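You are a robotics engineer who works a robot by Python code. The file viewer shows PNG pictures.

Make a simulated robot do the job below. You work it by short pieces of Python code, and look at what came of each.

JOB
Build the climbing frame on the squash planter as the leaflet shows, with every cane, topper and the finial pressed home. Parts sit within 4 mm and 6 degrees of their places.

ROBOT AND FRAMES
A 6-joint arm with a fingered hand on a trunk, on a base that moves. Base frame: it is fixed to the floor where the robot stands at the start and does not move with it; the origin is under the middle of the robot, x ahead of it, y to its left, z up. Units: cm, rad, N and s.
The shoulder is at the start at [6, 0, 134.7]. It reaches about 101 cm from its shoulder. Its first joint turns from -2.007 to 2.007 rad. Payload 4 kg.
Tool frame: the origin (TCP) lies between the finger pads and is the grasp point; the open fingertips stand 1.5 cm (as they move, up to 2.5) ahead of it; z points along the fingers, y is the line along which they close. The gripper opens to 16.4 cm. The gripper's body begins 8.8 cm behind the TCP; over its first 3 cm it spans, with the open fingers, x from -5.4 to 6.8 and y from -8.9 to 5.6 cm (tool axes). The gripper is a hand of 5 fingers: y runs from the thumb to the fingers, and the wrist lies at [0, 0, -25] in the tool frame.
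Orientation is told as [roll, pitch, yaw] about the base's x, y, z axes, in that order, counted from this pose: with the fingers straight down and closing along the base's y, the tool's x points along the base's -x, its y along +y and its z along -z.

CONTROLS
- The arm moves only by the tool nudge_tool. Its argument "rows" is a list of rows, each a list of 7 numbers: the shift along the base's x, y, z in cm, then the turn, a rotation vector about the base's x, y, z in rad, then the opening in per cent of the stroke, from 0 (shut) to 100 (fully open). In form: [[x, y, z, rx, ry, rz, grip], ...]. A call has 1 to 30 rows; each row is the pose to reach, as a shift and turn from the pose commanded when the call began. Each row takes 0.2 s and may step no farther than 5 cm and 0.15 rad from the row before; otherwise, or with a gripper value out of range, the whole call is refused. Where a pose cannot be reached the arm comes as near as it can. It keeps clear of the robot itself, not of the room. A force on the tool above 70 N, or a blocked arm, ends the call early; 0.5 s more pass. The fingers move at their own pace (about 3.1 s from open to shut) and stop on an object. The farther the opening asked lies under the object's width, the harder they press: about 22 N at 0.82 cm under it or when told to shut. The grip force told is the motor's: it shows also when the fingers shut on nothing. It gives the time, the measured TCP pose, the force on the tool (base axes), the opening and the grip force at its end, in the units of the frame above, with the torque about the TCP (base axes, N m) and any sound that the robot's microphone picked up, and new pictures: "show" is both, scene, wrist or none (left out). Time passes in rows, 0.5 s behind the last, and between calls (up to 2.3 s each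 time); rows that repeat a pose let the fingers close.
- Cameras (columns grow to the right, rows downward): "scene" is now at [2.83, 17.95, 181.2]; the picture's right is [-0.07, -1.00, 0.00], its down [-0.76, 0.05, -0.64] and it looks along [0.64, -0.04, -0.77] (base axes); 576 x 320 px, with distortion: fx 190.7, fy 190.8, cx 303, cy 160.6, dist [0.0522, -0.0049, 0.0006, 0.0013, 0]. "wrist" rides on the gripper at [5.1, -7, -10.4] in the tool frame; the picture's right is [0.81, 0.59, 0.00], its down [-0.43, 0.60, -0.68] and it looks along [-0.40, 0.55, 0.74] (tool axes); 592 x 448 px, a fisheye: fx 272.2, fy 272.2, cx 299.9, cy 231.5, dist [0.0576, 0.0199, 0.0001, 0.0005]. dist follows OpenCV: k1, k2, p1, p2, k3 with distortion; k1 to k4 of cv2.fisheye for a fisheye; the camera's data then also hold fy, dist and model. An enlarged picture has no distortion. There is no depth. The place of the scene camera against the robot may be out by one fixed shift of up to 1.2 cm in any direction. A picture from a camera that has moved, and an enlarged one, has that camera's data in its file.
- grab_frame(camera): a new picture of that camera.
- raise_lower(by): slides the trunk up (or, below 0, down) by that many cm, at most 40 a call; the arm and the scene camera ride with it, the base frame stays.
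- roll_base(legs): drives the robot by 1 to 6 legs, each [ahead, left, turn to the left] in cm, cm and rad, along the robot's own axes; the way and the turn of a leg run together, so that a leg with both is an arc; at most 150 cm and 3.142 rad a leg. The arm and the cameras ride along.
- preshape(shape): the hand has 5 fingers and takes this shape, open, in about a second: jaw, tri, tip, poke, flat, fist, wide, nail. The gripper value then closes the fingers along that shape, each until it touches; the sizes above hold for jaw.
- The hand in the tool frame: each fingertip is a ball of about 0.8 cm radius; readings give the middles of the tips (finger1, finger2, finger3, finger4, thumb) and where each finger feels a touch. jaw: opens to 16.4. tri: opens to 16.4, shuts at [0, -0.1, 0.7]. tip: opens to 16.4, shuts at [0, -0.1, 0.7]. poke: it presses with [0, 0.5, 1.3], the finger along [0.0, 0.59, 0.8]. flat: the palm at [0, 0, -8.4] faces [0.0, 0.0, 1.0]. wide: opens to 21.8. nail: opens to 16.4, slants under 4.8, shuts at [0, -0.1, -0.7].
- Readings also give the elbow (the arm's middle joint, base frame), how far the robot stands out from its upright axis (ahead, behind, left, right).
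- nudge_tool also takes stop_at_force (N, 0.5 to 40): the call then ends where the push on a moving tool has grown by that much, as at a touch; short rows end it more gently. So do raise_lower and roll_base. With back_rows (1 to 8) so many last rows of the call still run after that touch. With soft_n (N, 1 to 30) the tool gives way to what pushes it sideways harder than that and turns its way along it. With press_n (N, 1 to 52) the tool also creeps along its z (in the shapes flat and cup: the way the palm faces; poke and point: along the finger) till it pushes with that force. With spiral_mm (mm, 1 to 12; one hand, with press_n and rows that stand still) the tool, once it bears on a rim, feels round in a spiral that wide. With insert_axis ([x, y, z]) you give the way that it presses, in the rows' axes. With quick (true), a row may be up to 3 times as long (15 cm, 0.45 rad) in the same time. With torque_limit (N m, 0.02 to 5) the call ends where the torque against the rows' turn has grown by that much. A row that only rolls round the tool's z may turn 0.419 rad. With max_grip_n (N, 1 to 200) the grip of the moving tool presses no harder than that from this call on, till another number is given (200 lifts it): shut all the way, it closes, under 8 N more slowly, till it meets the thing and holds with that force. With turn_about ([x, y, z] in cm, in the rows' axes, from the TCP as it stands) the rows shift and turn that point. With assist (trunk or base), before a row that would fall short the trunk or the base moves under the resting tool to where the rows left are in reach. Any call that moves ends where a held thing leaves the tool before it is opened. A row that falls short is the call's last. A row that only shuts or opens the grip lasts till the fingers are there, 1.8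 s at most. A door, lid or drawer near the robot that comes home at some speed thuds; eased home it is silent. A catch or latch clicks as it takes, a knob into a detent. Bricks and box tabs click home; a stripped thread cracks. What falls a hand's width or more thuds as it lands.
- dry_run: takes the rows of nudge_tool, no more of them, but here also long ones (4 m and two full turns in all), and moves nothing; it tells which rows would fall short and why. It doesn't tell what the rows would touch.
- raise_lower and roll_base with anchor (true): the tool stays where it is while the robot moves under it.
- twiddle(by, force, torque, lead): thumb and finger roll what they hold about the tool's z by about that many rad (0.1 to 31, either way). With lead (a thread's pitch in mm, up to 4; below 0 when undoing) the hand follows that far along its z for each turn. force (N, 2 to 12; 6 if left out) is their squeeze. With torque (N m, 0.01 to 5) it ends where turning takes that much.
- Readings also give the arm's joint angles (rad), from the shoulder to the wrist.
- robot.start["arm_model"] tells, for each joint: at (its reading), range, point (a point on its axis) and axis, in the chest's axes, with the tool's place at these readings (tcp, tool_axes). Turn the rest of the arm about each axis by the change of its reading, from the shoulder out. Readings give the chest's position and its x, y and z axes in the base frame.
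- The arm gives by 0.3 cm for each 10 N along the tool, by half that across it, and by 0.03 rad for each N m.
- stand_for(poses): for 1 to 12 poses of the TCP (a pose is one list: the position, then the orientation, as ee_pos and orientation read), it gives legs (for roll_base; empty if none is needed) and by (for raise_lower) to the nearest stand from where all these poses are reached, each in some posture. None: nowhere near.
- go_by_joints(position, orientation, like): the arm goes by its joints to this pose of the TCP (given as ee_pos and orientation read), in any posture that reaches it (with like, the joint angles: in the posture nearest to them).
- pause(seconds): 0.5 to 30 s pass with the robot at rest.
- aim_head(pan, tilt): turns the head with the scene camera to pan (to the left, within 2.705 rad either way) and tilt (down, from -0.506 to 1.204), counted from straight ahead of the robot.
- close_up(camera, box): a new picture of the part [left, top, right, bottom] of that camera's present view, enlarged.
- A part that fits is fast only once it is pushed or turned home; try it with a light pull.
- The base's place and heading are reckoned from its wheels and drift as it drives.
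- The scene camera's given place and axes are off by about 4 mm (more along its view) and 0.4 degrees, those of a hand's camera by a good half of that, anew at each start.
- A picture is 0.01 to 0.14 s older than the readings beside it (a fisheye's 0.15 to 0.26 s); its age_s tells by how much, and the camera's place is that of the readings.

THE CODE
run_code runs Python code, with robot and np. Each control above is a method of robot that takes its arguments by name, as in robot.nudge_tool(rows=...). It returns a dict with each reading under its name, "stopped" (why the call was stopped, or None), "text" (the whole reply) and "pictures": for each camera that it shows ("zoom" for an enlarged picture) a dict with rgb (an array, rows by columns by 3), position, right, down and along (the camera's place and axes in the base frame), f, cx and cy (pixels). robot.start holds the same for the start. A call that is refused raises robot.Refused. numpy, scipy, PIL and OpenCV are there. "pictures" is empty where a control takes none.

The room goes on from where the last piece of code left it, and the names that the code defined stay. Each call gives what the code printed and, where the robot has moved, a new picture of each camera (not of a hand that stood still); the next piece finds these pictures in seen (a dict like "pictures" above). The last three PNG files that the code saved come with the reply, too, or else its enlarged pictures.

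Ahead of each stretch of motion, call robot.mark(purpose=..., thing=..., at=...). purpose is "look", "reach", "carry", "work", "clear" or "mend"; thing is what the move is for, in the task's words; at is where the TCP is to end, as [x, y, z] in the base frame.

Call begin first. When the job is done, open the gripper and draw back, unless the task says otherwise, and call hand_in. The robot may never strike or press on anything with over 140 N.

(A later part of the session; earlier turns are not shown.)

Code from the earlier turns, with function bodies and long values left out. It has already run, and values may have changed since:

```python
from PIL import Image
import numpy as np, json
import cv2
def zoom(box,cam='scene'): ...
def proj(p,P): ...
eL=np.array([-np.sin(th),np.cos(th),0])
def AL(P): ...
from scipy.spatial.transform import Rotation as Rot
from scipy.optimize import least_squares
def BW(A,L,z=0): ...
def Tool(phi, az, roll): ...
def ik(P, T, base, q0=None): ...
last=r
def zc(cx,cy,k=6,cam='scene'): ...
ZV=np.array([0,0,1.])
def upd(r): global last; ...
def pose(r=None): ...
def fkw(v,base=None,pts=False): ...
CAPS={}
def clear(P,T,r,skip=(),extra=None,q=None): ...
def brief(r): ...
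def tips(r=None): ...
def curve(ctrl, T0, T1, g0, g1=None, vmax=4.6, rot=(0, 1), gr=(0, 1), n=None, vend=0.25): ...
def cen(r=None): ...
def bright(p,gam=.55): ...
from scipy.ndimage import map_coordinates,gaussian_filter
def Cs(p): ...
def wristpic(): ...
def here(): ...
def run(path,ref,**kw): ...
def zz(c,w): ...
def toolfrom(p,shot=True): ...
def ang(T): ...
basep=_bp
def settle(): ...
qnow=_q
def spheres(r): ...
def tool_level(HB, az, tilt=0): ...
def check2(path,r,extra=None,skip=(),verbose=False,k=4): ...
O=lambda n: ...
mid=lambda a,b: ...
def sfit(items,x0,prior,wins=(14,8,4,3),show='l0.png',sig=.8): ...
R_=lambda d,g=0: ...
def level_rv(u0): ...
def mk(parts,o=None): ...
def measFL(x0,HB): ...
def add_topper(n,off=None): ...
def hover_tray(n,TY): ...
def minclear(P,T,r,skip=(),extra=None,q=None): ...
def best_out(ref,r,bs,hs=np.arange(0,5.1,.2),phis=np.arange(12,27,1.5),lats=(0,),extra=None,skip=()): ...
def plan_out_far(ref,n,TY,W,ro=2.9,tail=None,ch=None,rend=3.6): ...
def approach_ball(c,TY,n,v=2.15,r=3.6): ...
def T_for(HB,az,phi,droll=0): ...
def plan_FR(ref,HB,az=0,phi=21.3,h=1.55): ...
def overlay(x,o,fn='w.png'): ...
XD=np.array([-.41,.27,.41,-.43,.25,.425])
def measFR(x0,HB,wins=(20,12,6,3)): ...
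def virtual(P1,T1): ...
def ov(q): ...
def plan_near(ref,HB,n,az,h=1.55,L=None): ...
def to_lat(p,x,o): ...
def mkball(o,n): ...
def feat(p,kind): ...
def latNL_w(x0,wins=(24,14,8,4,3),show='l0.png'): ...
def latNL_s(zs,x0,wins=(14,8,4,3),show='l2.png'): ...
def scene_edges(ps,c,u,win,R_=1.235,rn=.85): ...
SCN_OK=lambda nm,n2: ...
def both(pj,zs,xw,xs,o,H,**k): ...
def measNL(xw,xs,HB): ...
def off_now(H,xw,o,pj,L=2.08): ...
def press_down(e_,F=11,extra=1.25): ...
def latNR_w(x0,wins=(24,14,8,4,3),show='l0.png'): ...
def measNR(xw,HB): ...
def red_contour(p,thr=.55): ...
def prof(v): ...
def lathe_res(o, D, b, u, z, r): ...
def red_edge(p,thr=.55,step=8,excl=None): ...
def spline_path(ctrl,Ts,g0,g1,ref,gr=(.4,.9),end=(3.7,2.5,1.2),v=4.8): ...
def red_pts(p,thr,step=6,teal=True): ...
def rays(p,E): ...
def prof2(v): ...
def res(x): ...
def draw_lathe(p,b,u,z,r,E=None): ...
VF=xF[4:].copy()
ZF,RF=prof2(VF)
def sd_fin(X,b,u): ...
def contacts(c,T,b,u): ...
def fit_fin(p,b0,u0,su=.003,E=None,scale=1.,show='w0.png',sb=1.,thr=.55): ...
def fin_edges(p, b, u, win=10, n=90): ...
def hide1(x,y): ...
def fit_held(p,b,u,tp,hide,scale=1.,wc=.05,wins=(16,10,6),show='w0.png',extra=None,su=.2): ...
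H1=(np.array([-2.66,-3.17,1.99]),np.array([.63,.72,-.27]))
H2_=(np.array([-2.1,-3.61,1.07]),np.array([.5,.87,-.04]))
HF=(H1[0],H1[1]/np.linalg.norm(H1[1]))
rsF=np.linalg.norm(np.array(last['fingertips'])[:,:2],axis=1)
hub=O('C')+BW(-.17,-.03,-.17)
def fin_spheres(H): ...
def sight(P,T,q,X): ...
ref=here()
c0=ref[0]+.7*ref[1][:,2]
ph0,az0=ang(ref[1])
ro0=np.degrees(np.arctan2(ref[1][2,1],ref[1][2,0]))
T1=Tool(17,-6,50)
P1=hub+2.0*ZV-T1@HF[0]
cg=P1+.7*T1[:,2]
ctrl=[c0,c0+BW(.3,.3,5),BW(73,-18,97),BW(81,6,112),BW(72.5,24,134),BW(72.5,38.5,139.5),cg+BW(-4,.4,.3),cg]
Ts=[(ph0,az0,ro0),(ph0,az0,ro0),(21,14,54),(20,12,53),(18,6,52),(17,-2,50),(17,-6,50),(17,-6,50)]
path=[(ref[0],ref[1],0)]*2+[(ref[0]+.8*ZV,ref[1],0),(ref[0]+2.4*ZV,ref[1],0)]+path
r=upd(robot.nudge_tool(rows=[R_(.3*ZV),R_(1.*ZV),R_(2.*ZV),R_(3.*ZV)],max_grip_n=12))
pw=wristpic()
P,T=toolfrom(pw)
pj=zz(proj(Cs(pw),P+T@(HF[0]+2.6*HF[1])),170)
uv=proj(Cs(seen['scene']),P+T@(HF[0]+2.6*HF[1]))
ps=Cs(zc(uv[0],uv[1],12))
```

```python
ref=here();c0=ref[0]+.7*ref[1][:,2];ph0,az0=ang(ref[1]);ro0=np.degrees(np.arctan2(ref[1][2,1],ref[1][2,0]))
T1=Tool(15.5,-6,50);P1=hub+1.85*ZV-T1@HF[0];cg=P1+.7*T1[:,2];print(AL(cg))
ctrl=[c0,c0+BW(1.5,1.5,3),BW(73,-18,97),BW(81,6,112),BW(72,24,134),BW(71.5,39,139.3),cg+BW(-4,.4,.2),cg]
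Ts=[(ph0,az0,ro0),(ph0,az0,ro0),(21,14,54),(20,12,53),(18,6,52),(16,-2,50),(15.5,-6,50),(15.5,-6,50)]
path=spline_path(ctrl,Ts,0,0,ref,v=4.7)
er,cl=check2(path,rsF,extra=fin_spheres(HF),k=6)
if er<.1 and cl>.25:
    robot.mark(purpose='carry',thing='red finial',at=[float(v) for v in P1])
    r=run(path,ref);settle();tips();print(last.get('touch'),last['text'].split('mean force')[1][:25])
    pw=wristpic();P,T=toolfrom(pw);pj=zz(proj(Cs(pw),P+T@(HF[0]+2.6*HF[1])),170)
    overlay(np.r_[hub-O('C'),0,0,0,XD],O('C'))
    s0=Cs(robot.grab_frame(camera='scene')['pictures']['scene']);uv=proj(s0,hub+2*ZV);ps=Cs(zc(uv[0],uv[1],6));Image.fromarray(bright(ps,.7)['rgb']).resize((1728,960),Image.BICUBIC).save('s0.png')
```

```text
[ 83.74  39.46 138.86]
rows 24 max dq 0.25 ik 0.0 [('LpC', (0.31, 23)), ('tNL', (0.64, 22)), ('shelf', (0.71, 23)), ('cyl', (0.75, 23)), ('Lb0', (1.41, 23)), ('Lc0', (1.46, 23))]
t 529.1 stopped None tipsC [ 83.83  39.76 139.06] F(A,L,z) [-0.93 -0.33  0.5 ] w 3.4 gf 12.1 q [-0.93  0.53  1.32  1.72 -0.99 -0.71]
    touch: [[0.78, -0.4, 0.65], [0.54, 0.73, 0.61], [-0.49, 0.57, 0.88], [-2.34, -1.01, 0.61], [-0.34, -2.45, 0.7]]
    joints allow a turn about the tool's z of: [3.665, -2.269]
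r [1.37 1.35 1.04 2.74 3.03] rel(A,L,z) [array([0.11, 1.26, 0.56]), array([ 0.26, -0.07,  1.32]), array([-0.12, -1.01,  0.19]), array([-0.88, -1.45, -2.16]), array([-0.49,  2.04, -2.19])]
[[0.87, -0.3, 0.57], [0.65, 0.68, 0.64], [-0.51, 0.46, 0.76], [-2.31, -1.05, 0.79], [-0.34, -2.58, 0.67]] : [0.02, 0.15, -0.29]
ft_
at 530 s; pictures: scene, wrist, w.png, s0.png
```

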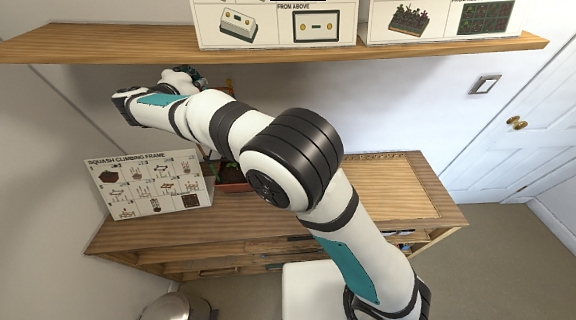

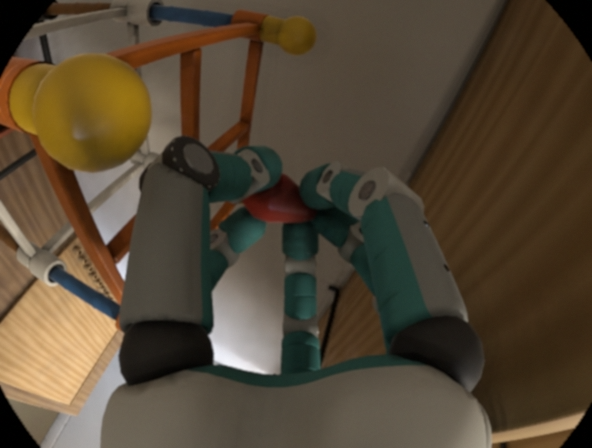

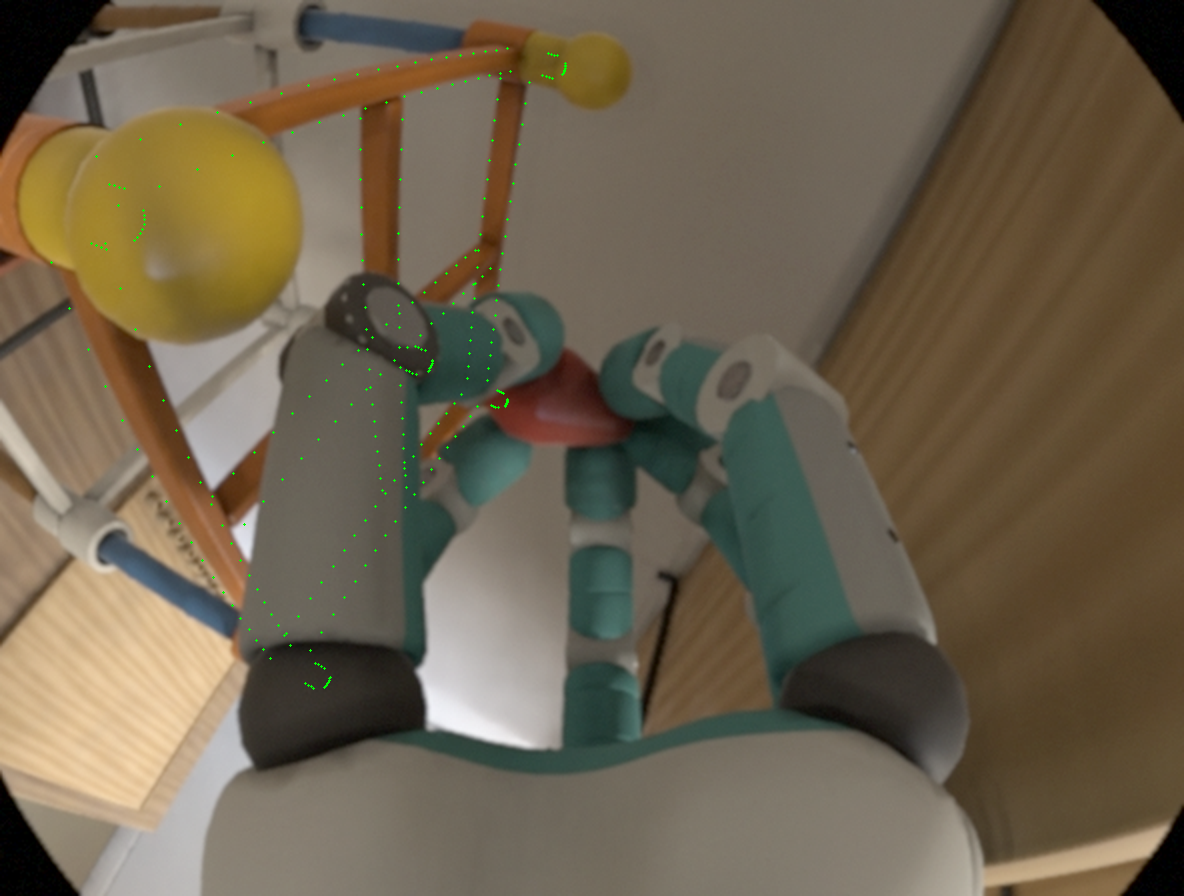

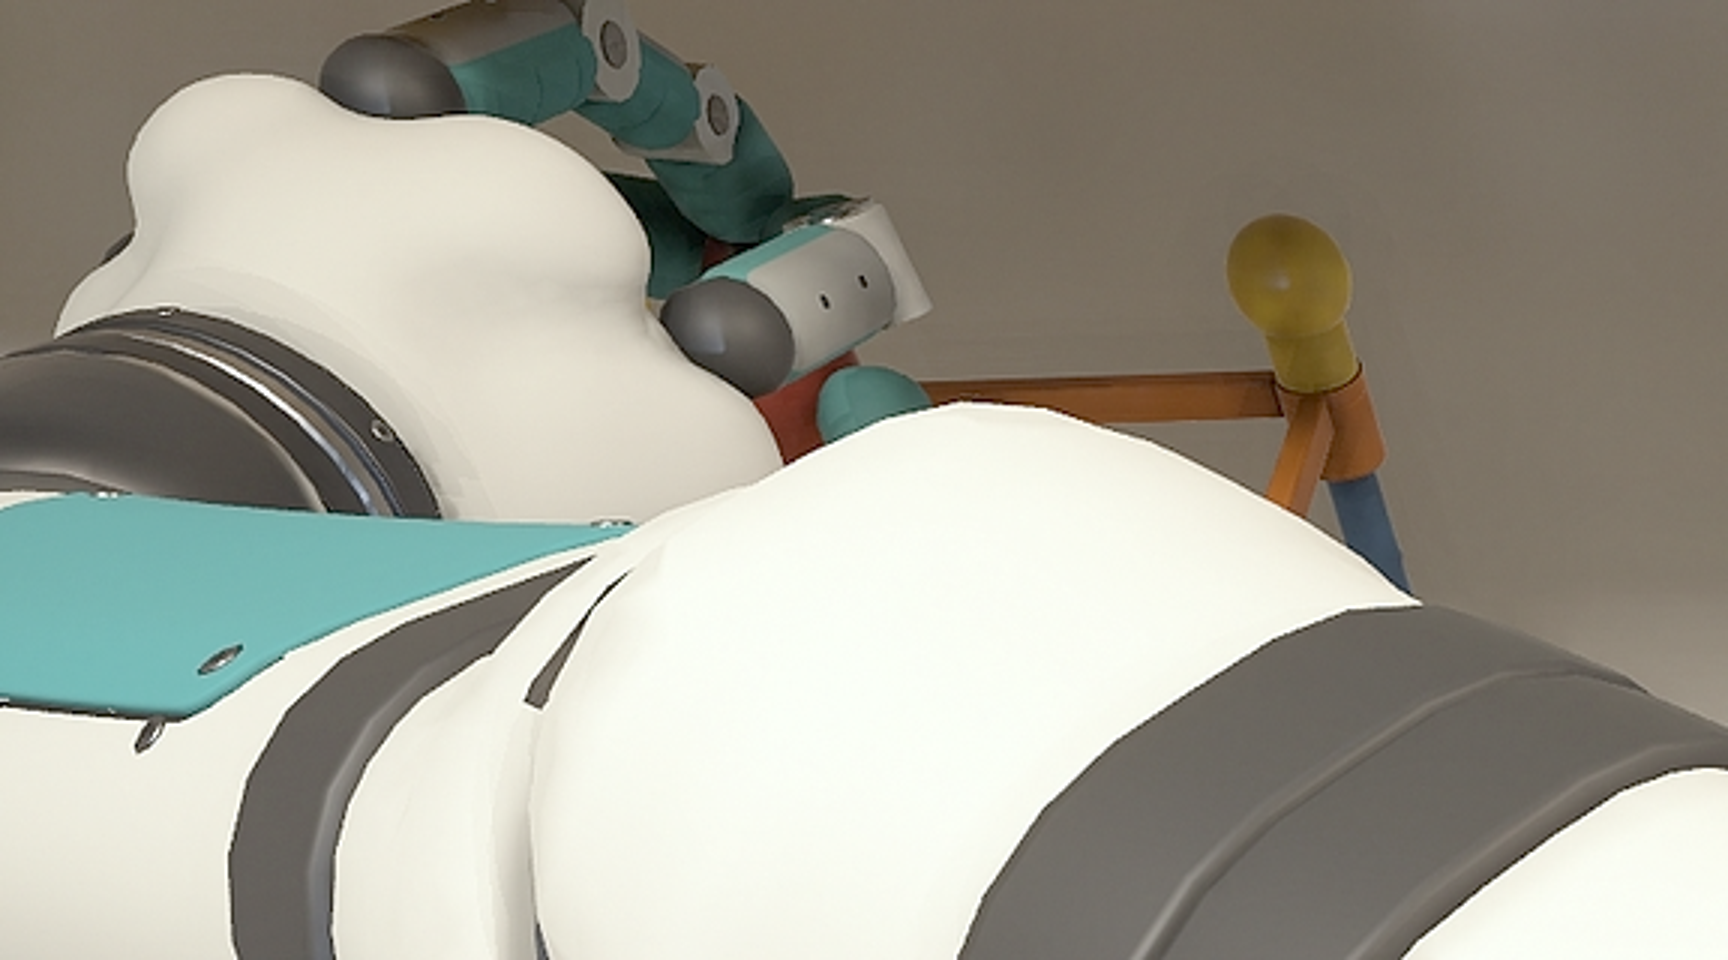

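```python
def showz(p,fn='w0.png',g=.75):
    im=p['rgb'].astype(float);im=np.clip((im/np.percentile(im,99.5))**g*255,0,255).astype(np.uint8);Image.fromarray(im).resize((1184,1184),Image.BICUBIC).save(fn)
showz(pj);print(last['text'])
```

```text
t: 529.6
ee_pos: [57.96, 71.67, 139.22]
orientation: [1.225, 0.665, -1.446]
contact_force: [-0.1, 0.4, -0.2]
mean force: [0.02, 0.15, -0.29]
ft_torque: [0.0, -0.02, 0.02]
grip_width: 3.37
gripper_force: 12.5
shape: jaw
fingertips: [[1.31, -0.4, 0.53], [0.83, 1.06, 0.6], [-0.67, 0.79, 0.63], [-2.63, -0.77, 0.57], [0.05, -3.03, 0.61]]
touch: [[0.87, -0.3, 0.57], [0.65, 0.68, 0.64], [-0.51, 0.46, 0.76], [-2.31, -1.05, 0.79], [-0.34, -2.58, 0.67]]
joint angles: [-0.932, 0.525, 0.0, 1.321, 1.716, -0.993, -0.712]
elbow: [27.62, 23.93, 153.32]
trunk travel left (down, up): [-77.6, 21.4]
robot x, y, heading: [18.1, 0.7, 0.445]
stands out: [68.6, 33.8, 59.5, 30.8]
chest position: [18.27, 1.12, 124.72]
chest axes: [[0.9018, 0.4322, -0.0011], [-0.4322, 0.9018, -0.0026], [-0.0001, 0.0028, 1.0]]
head pan, tilt: [-0.07, 0.871]
at 530 s; pictures: w0.png
```

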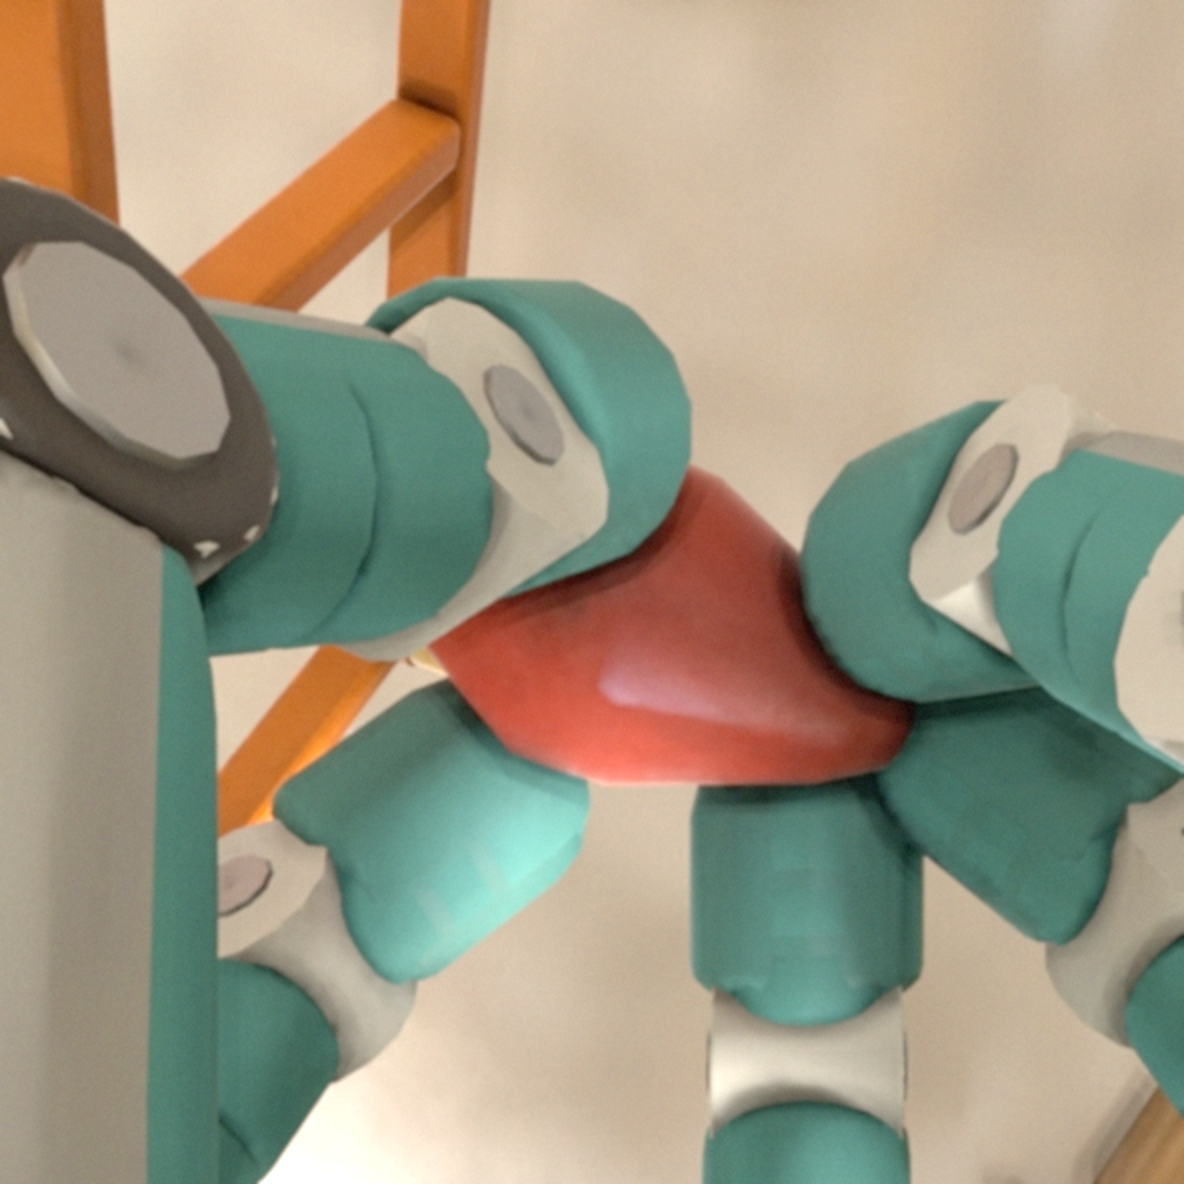

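```python
robot.mark(purpose='look',thing='red finial over the hub pin',at=[float(v) for v in pose()[0]])
old=s0['position']
r=upd(robot.aim_head(pan=-0.07,tilt=0.25));brief(r);settle()
s0=Cs(robot.grab_frame(camera='scene')['pictures']['scene']);print(AL(s0['position']-old));uv=proj(s0,hub+2*ZV);ps=Cs(zc(uv[0],uv[1],6));Image.fromarray(bright(ps,.7)['rgb']).resize((1728,960),Image.BICUBIC).save('s0.png')
pj_old=pj;pw=wristpic();P,T=toolfrom(pw);pj=zz(proj(Cs(pw),P+T@(HF[0]+2.6*HF[1])),170);showz(pj);print(last['touch'],last['fingertips'])
```

```text
t 531.0 stopped None tipsC [ 83.84  39.67 139.03] F(A,L,z) [-0.43 -0.68 -0.8 ] w 3.37 gf 11.9 q [-0.93  0.53  1.32  1.72 -0.99 -0.71]
    touch: [[0.73, -0.28, 0.53], [0.56, 0.66, 0.63], [-0.39, 0.49, 0.75], [-2.26, -1.02, 0.67], [-0.29, -2.61, 0.68]]
[ 2.2  -0.13  6.66]
[[0.87, -0.24, 0.53], [0.47, 0.69, 0.6], [-0.36, 0.45, 0.79], [-2.27, -1.01, 0.69], [-0.25, -2.59, 0.72]] [[1.31, -0.4, 0.53], [0.83, 1.06, 0.6], [-0.67, 0.79, 0.63], [-2.63, -0.77, 0.57], [0.05, -3.03, 0.61]]
at 532 s; pictures: scene, wrist, s0.png, w0.png
```

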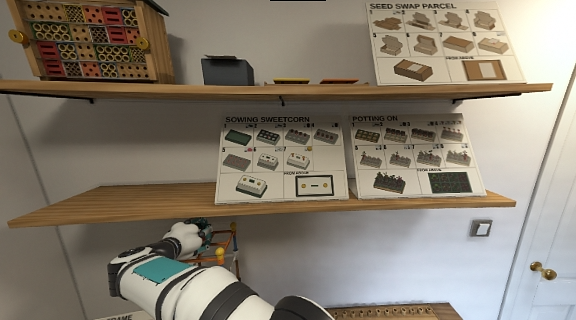

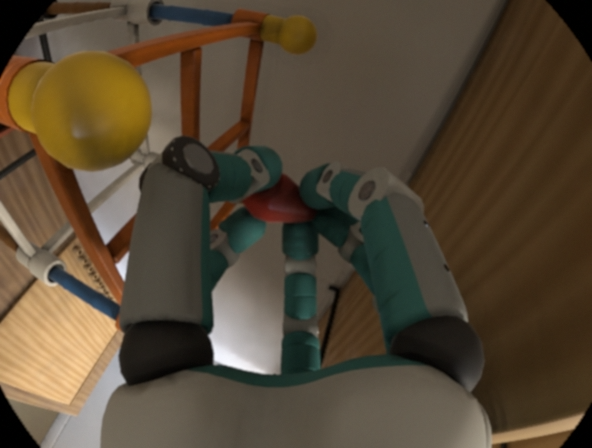

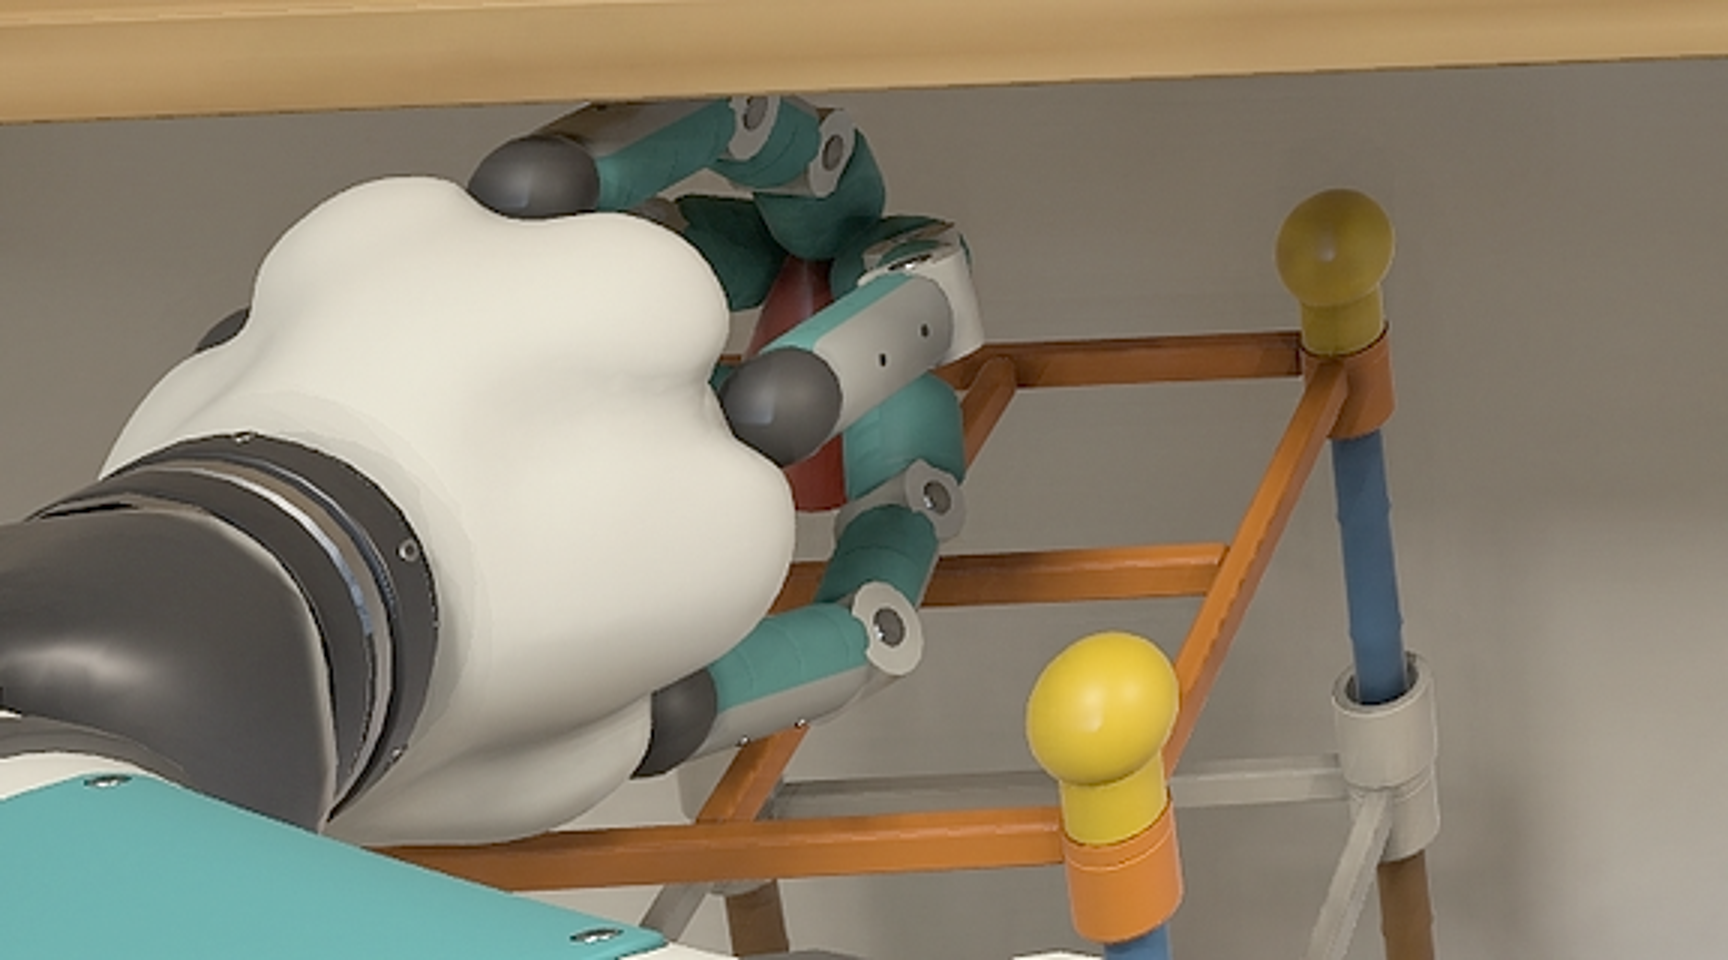

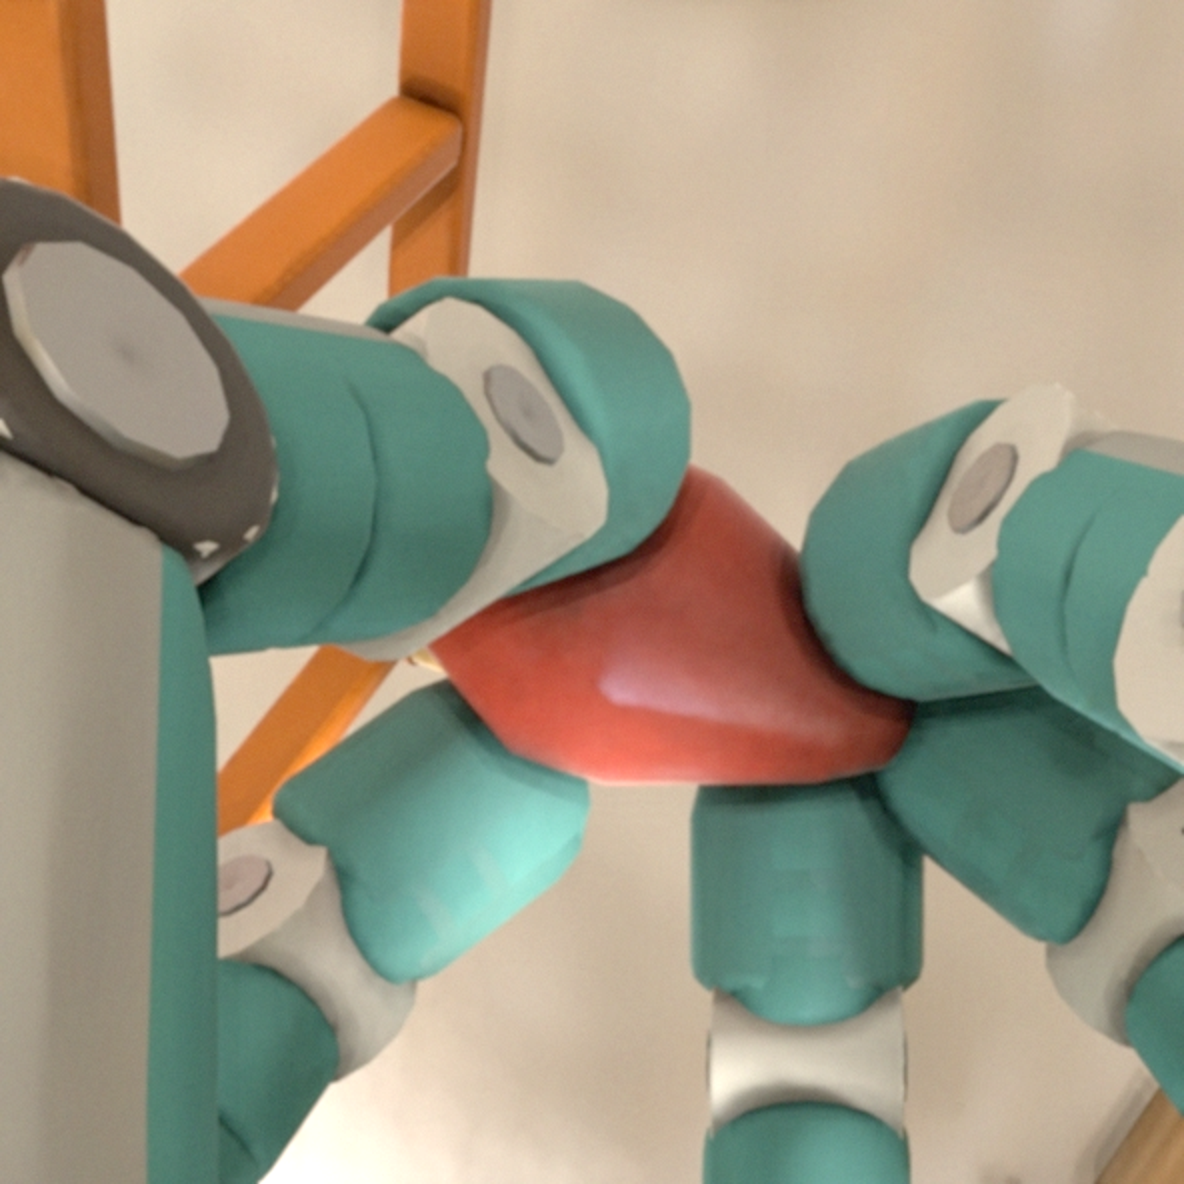

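```python
oC=O('C');x0=np.r_[hub-oC,0,0,0,XD]
def latC_s(zs,x0,wins=(14,8,4,3),show='l2.png'):
    its=[(zs,mk([('bar',O('NR'),O('NL'),.1,.45,14),('bar',O('NR'),O('NL'),.58,.75,6),('bar',O('FR'),O('FL'),.1,.42,12),('x',mid('NR','FR'),oC,.12,.8,12),('bar',O('NR'),O('FR'),.25,.42,5),('bR',O('NR'),O('FR'),.45,.6,4),('bar',O('NR'),O('FR'),.62,.8,6),('x',mid('NR','NL'),oC,.13,.33,4),('xR',mid('FR','FL'),oC,.15,.35,3)],oC),'o')]
    xx,e,sd=sfit(its,x0,lambda y:np.r_[(y[:3]-x0[:3])/.5,(y[3:6]-x0[3:6])/.01,(y[6:]-XD)/.01],wins=wins,show=show);print('scene',AL(xx[:3]),AL(xx[3:6])*100,round(e,2),sd[:6]);return xx
def latC_w(x0,wins=(24,14,8,4,3),show='l0.png'):
    zA=zz((205,85),135);zB=zz((85,225),140);zC=zz((222,212),70)
    its=[(zA,mk([('bar',O('NL'),O('FL'),.33,.45,5),('bu',O('NL'),O('FL'),.46,.56,3),('bar',O('NL'),O('FL'),.58,.85,8),('bar',O('FL'),O('FR'),.13,.42,8),('x',mid('NL','FL'),oC,.14,.72,12),('x',mid('FL','FR'),oC,.17,.5,6)],oC),'o'),
         (zB,mk([('bar',O('NL'),O('NR'),.19,.42,12),('bl',O('NL'),O('NR'),.45,.75,6),('x',mid('NL','NR'),oC,.1,.2,3)],oC),'o'),(zC,mk([('bar',O('NR'),O('FR'),.66,.78,4)],oC),'o')]
    xx,e,sd=sfit(its,x0,lambda y:np.r_[(y[:3]-x0[:3])/.5,y[3:6]/.015,(y[6:]-XD)/.01],wins=wins,show=show);print('wrist',AL(xx[:3]),AL(xx[3:6])*100,round(e,2),sd[:6]);return xx
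xw=latC_w(x0);xs=latC_s(ps,np.r_[x0[:3],xw[3:]],wins=(22,14,8,4,3))
im=Image.open('l2.png');im.resize((im.width*3,im.height*3),Image.BICUBIC).save('l2.png')
```

```text
wrist [-0.06  0.1  -0.19] [-0.28  0.15  0.41] 0.24 [0.01 0.   0.01 0.   0.   0.  ]
scene [-0.07 -0.   -0.12] [-0.13 -0.33  0.49] 0.26 [0.1 0.1 0.1 0.  0.  0. ]
at 532 s; pictures: l0.png, l2.png
```

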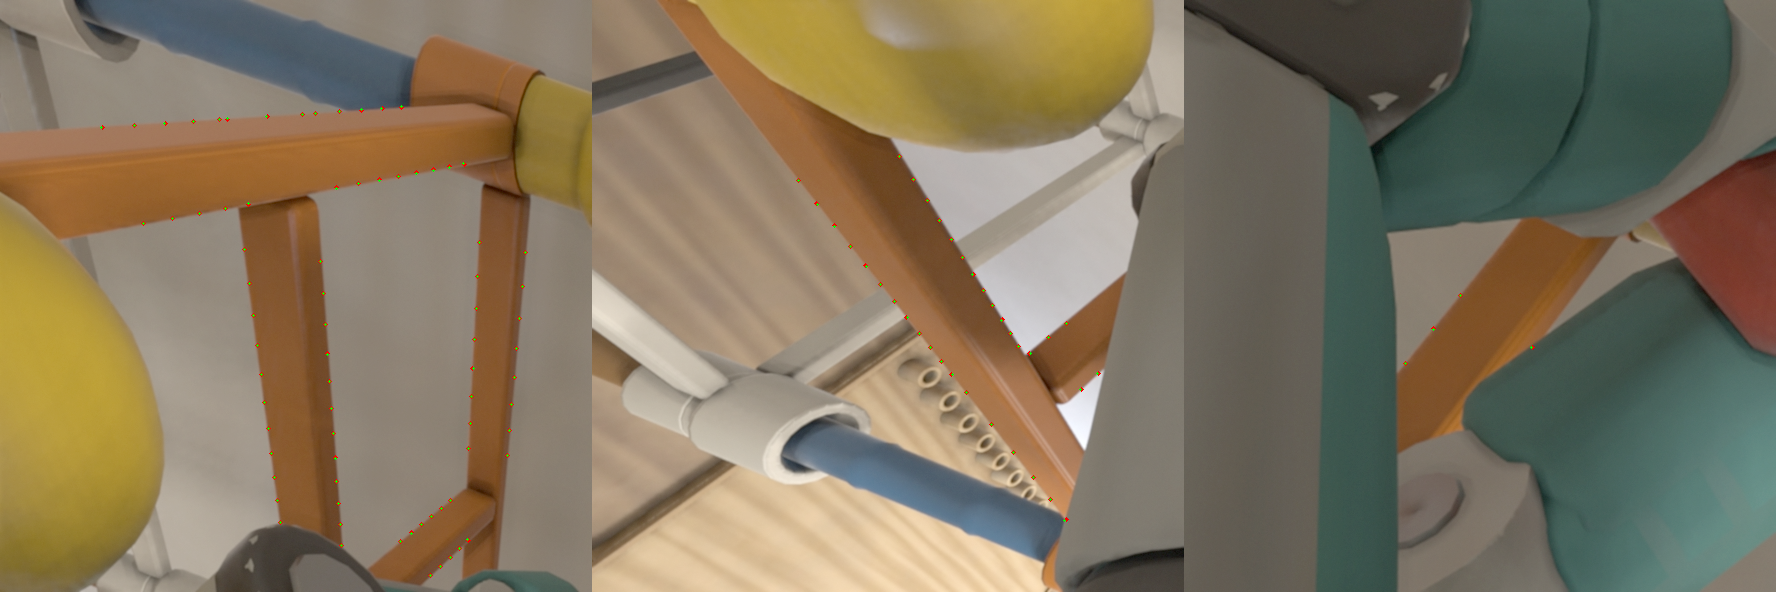

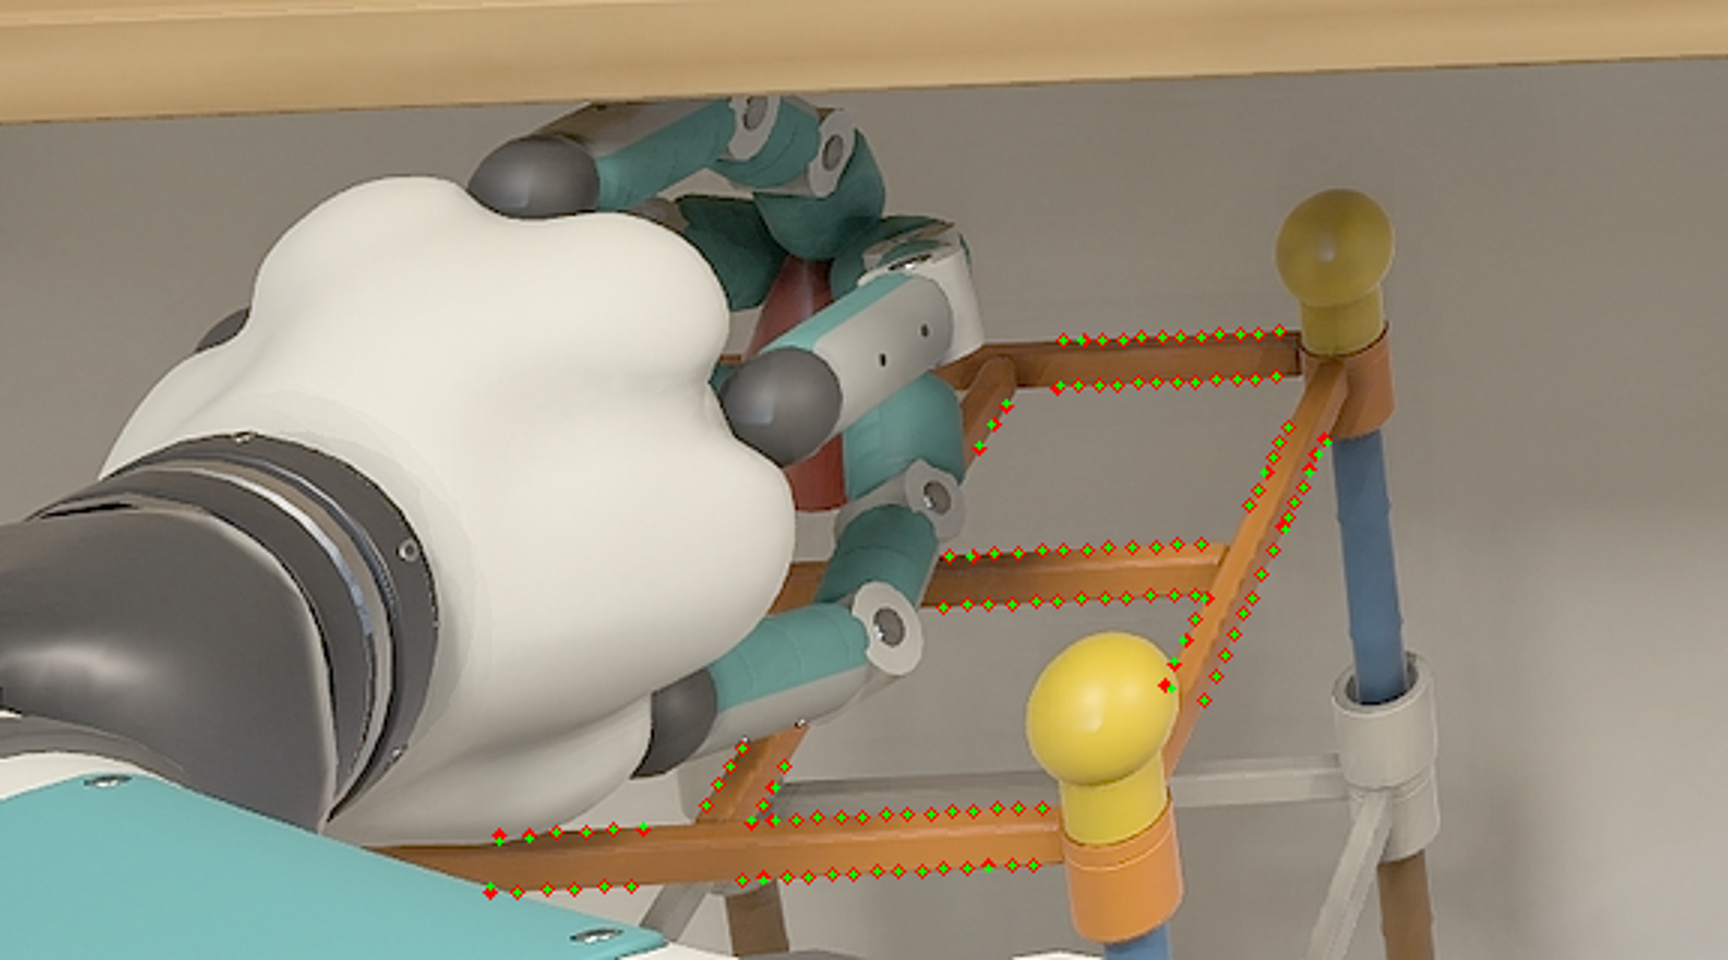

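```python
print(uv)
def scene_fin(c,w=40,n=3):
    ims=[]
    for i in range(n):
        p=Cs(zoom([c[0]-w*.9,c[1]-w/2,c[0]+w*.9,c[1]+w/2]));ims.append(p['rgb'].astype(float))
    p['rgb']=np.clip(np.mean(ims,0),0,255).astype(np.uint8);return p
uvf=proj(s0,hub+3.7*ZV);psf=scene_fin(uvf,26);print(psf['position'],ps['position'])
im=psf['rgb'].astype(float);im=np.clip((im/160)**.8*255,0,255).astype(np.uint8)
Image.fromarray(im).resize((1728,960),Image.BICUBIC).save('s0.png')
```

```text
[205.71 238.95]
[ 15.89  18.54 177.43] [ 15.89  18.54 177.43]
at 532 s; pictures: s0.png
```

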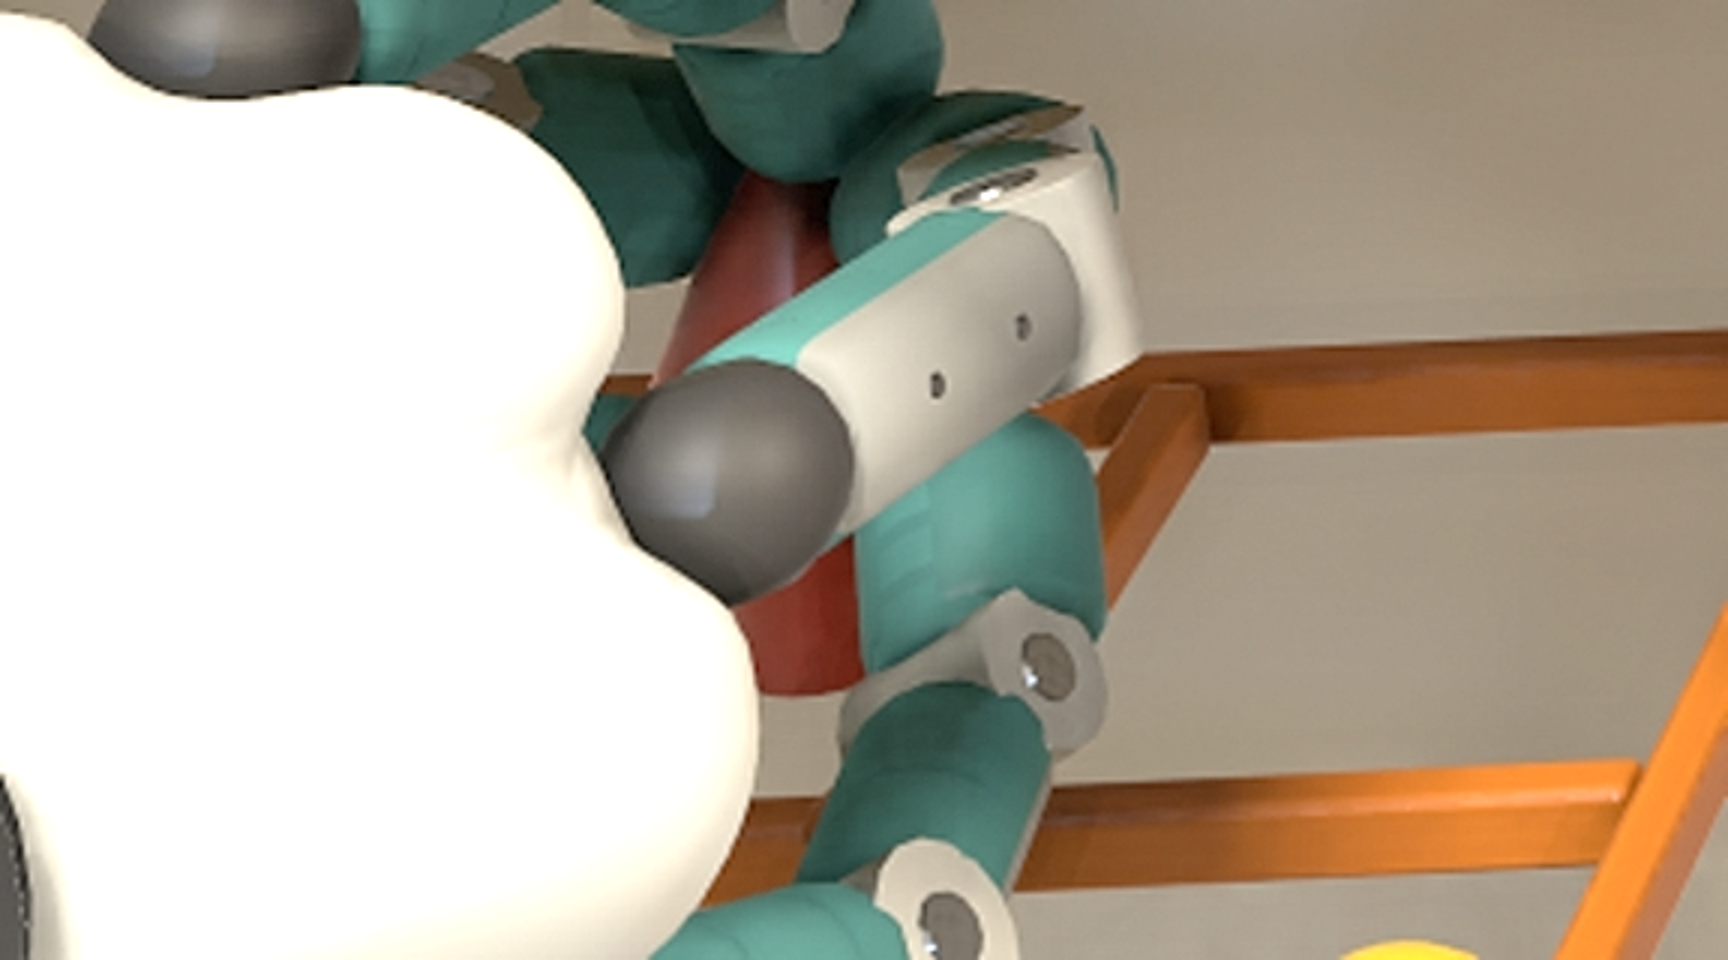

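```python
def snap_edge(p,pts,n_,win=5):
    I=cv2.GaussianBlur(p['rgb'].astype(np.float32),(0,0),.8);t=np.arange(-win,win+.01,.2);n_=np.array(n_,float)/np.linalg.norm(n_);E=[]
    for c_ in pts:
        pr=map_coordinates(I[...,1]-.4*I[...,0],[c_[1]+t*n_[1],c_[0]+t*n_[0]],order=1);lo,hi=pr[:6].mean(),pr[-6:].mean();s=(pr-lo)/(hi-lo);k=np.argmax(s>.5);E.append(c_+n_*np.interp(.5,s[max(0,k-1):k+1],t[max(0,k-1):k+1]))
    return np.array(E)
f3=lambda a:(np.array(a,float)+.5)/3-.5
EsF=np.r_[snap_edge(psf,f3(np.linspace((660,365),(686,295),7)),(-.93,-.36)),snap_edge(psf,f3([(770,693),(782,695),(794,695),(806,695),(818,694),(830,692),(842,688)]),(0,1),4)]
def hide2(x,y): return (x<697 and y<660-(x-410)*.2 and x>380) and not(x>690 and y<480) or (x>795 and y<715)
def fit2v(pj,xw,pS,xs,EsF,H,tp,hide,ssc=.02,wc=.08,wins=(16,10,6),sc0=1.03):
    pW=to_lat(pj,xw,oC);pS=to_lat(pS,xs,oC);P,T=toolfrom(pj);Rm=Rot.from_rotvec(xw[3:6]).as_matrix();toL=lambda X:oC+(X-oC-xw[:3])@Rm
    b0=toL(P+T@H[0]);u0=Rm.T@T@H[1];TW=toL(P+np.array(tp)@T.T);e1=np.cross(u0,eL);e1/=np.linalg.norm(e1);e2=np.cross(u0,e1);x=np.r_[np.zeros(6),sc0];Rs=rays(pS,EsF)
    def bu(x): u=u0+x[3]*e1+x[4]*e2;u/=np.linalg.norm(u);return b0+x[:3]+2.6*(u0-u),u
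    global ZF,RF
    Z0,R0=prof2(VF)
    for win in wins:
        ZF,RF=Z0*x[6],R0*x[6];E=fin_edges(pW,*bu(x),win,n=160);E=E[[not hide(*(2*e)) for e in E]];Rr=rays(pW,E);ZF,RF=Z0,R0
        def res(x):
            b,u=bu(x);s=x[6];return np.r_[lathe_res(*Rr,b,u,Z0*s,R0*s)/.02,lathe_res(*Rs,b,u,Z0*s,R0*s)/.025,(sd_fin(b+(TW-b)/s,b,u)[0]*s-x[5])/wc,x[5]/.1,x[:3]/2,x[3:5]/.3,(s-sc0)/ssc]
        o=least_squares(res,x,loss='soft_l1',f_scale=2,x_scale=[.1,.1,.1,.02,.02,.1,.01]);x=o.x
    b,u=bu(x);s=x[6];n=len(E)
    Image.fromarray(draw_lathe(pW,b,u,Z0*s,R0*s,E)).resize((1184,1184),Image.BICUBIC).save('w0.png');Image.fromarray(draw_lathe(pS,b,u,Z0*s,R0*s,EsF)).resize((1728,960),Image.BICUBIC).save('s0.png')
    Hn=(T.T@(oC+xw[:3]+Rm@(b-oC)-P),T.T@Rm@u)
    print('cost',round(o.cost,1),'scale',round(s,3),'edge',round(np.median(np.abs(o.fun[:n]))*.02,3),n,'scene res',o.fun[n:n+len(EsF)]*.025,'touch',sd_fin(b+(TW-b)/s,b,u)[0]*s)
    print('mouth - hub',AL(b-oC),'up',AL(u),'H',Hn,'level phi',round(np.degrees(np.arcsin(-Hn[1][2])),1),'roll',round(np.degrees(np.arctan2(Hn[1][1],Hn[1][0])),1));return Hn,b-oC,u
tpF=np.mean([[[0.78,-0.4,0.65],[0.54,0.73,0.61],[-0.49,0.57,0.88],[-2.34,-1.01,0.61],[-0.34,-2.45,0.7]],[[0.87,-0.3,0.57],[0.65,0.68,0.64],[-0.51,0.46,0.76],[-2.31,-1.05,0.79],[-0.34,-2.58,0.67]],[[0.73,-0.28,0.53],[0.56,0.66,0.63],[-0.39,0.49,0.75],[-2.26,-1.02,0.67],[-0.29,-2.61,0.68]],last['touch']],0)
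Hm=((H1[0]+H2_[0])/2,(H1[1]+H2_[1])/np.linalg.norm(H1[1]+H2_[1]))
for H in(HF,Hm): Hn,m_,u_=fit2v(pj,xw,psf,xs,EsF,H,tpF,hide2,wins=(20,14,10,6))
```

```text
cost 45.3 scale 1.018 edge 0.015 66 scene res [ 0.01  0.   -0.   -0.01 -0.01 -0.01 -0.01  0.03  0.01  0.   -0.01 -0.01 -0.01 -0.01] touch [ 0.06 -0.05  0.03  0.07  0.05]
mouth - hub [0.01 0.35 1.86] up [-0.02 -0.02  1.  ] H (array([-2.55, -3.34,  2.01]), array([ 0.6 ,  0.75, -0.28])) level phi 16.5 roll 51.0
cost 46.3 scale 1.013 edge 0.014 64 scene res [-0.   -0.01 -0.01 -0.01 -0.    0.    0.01 -0.01 -0.01 -0.01 -0.02 -0.01 -0.01 -0.01] touch [ 0.1  -0.12 -0.01  0.07  0.02]
mouth - hub [-0.14  0.45  1.9 ] up [ 0.03 -0.05  1.  ] H (array([-2.48, -3.4 ,  1.85]), array([ 0.59,  0.77, -0.23])) level phi 13.5 roll 52.7
at 532 s; pictures: w0.png, s0.png
```

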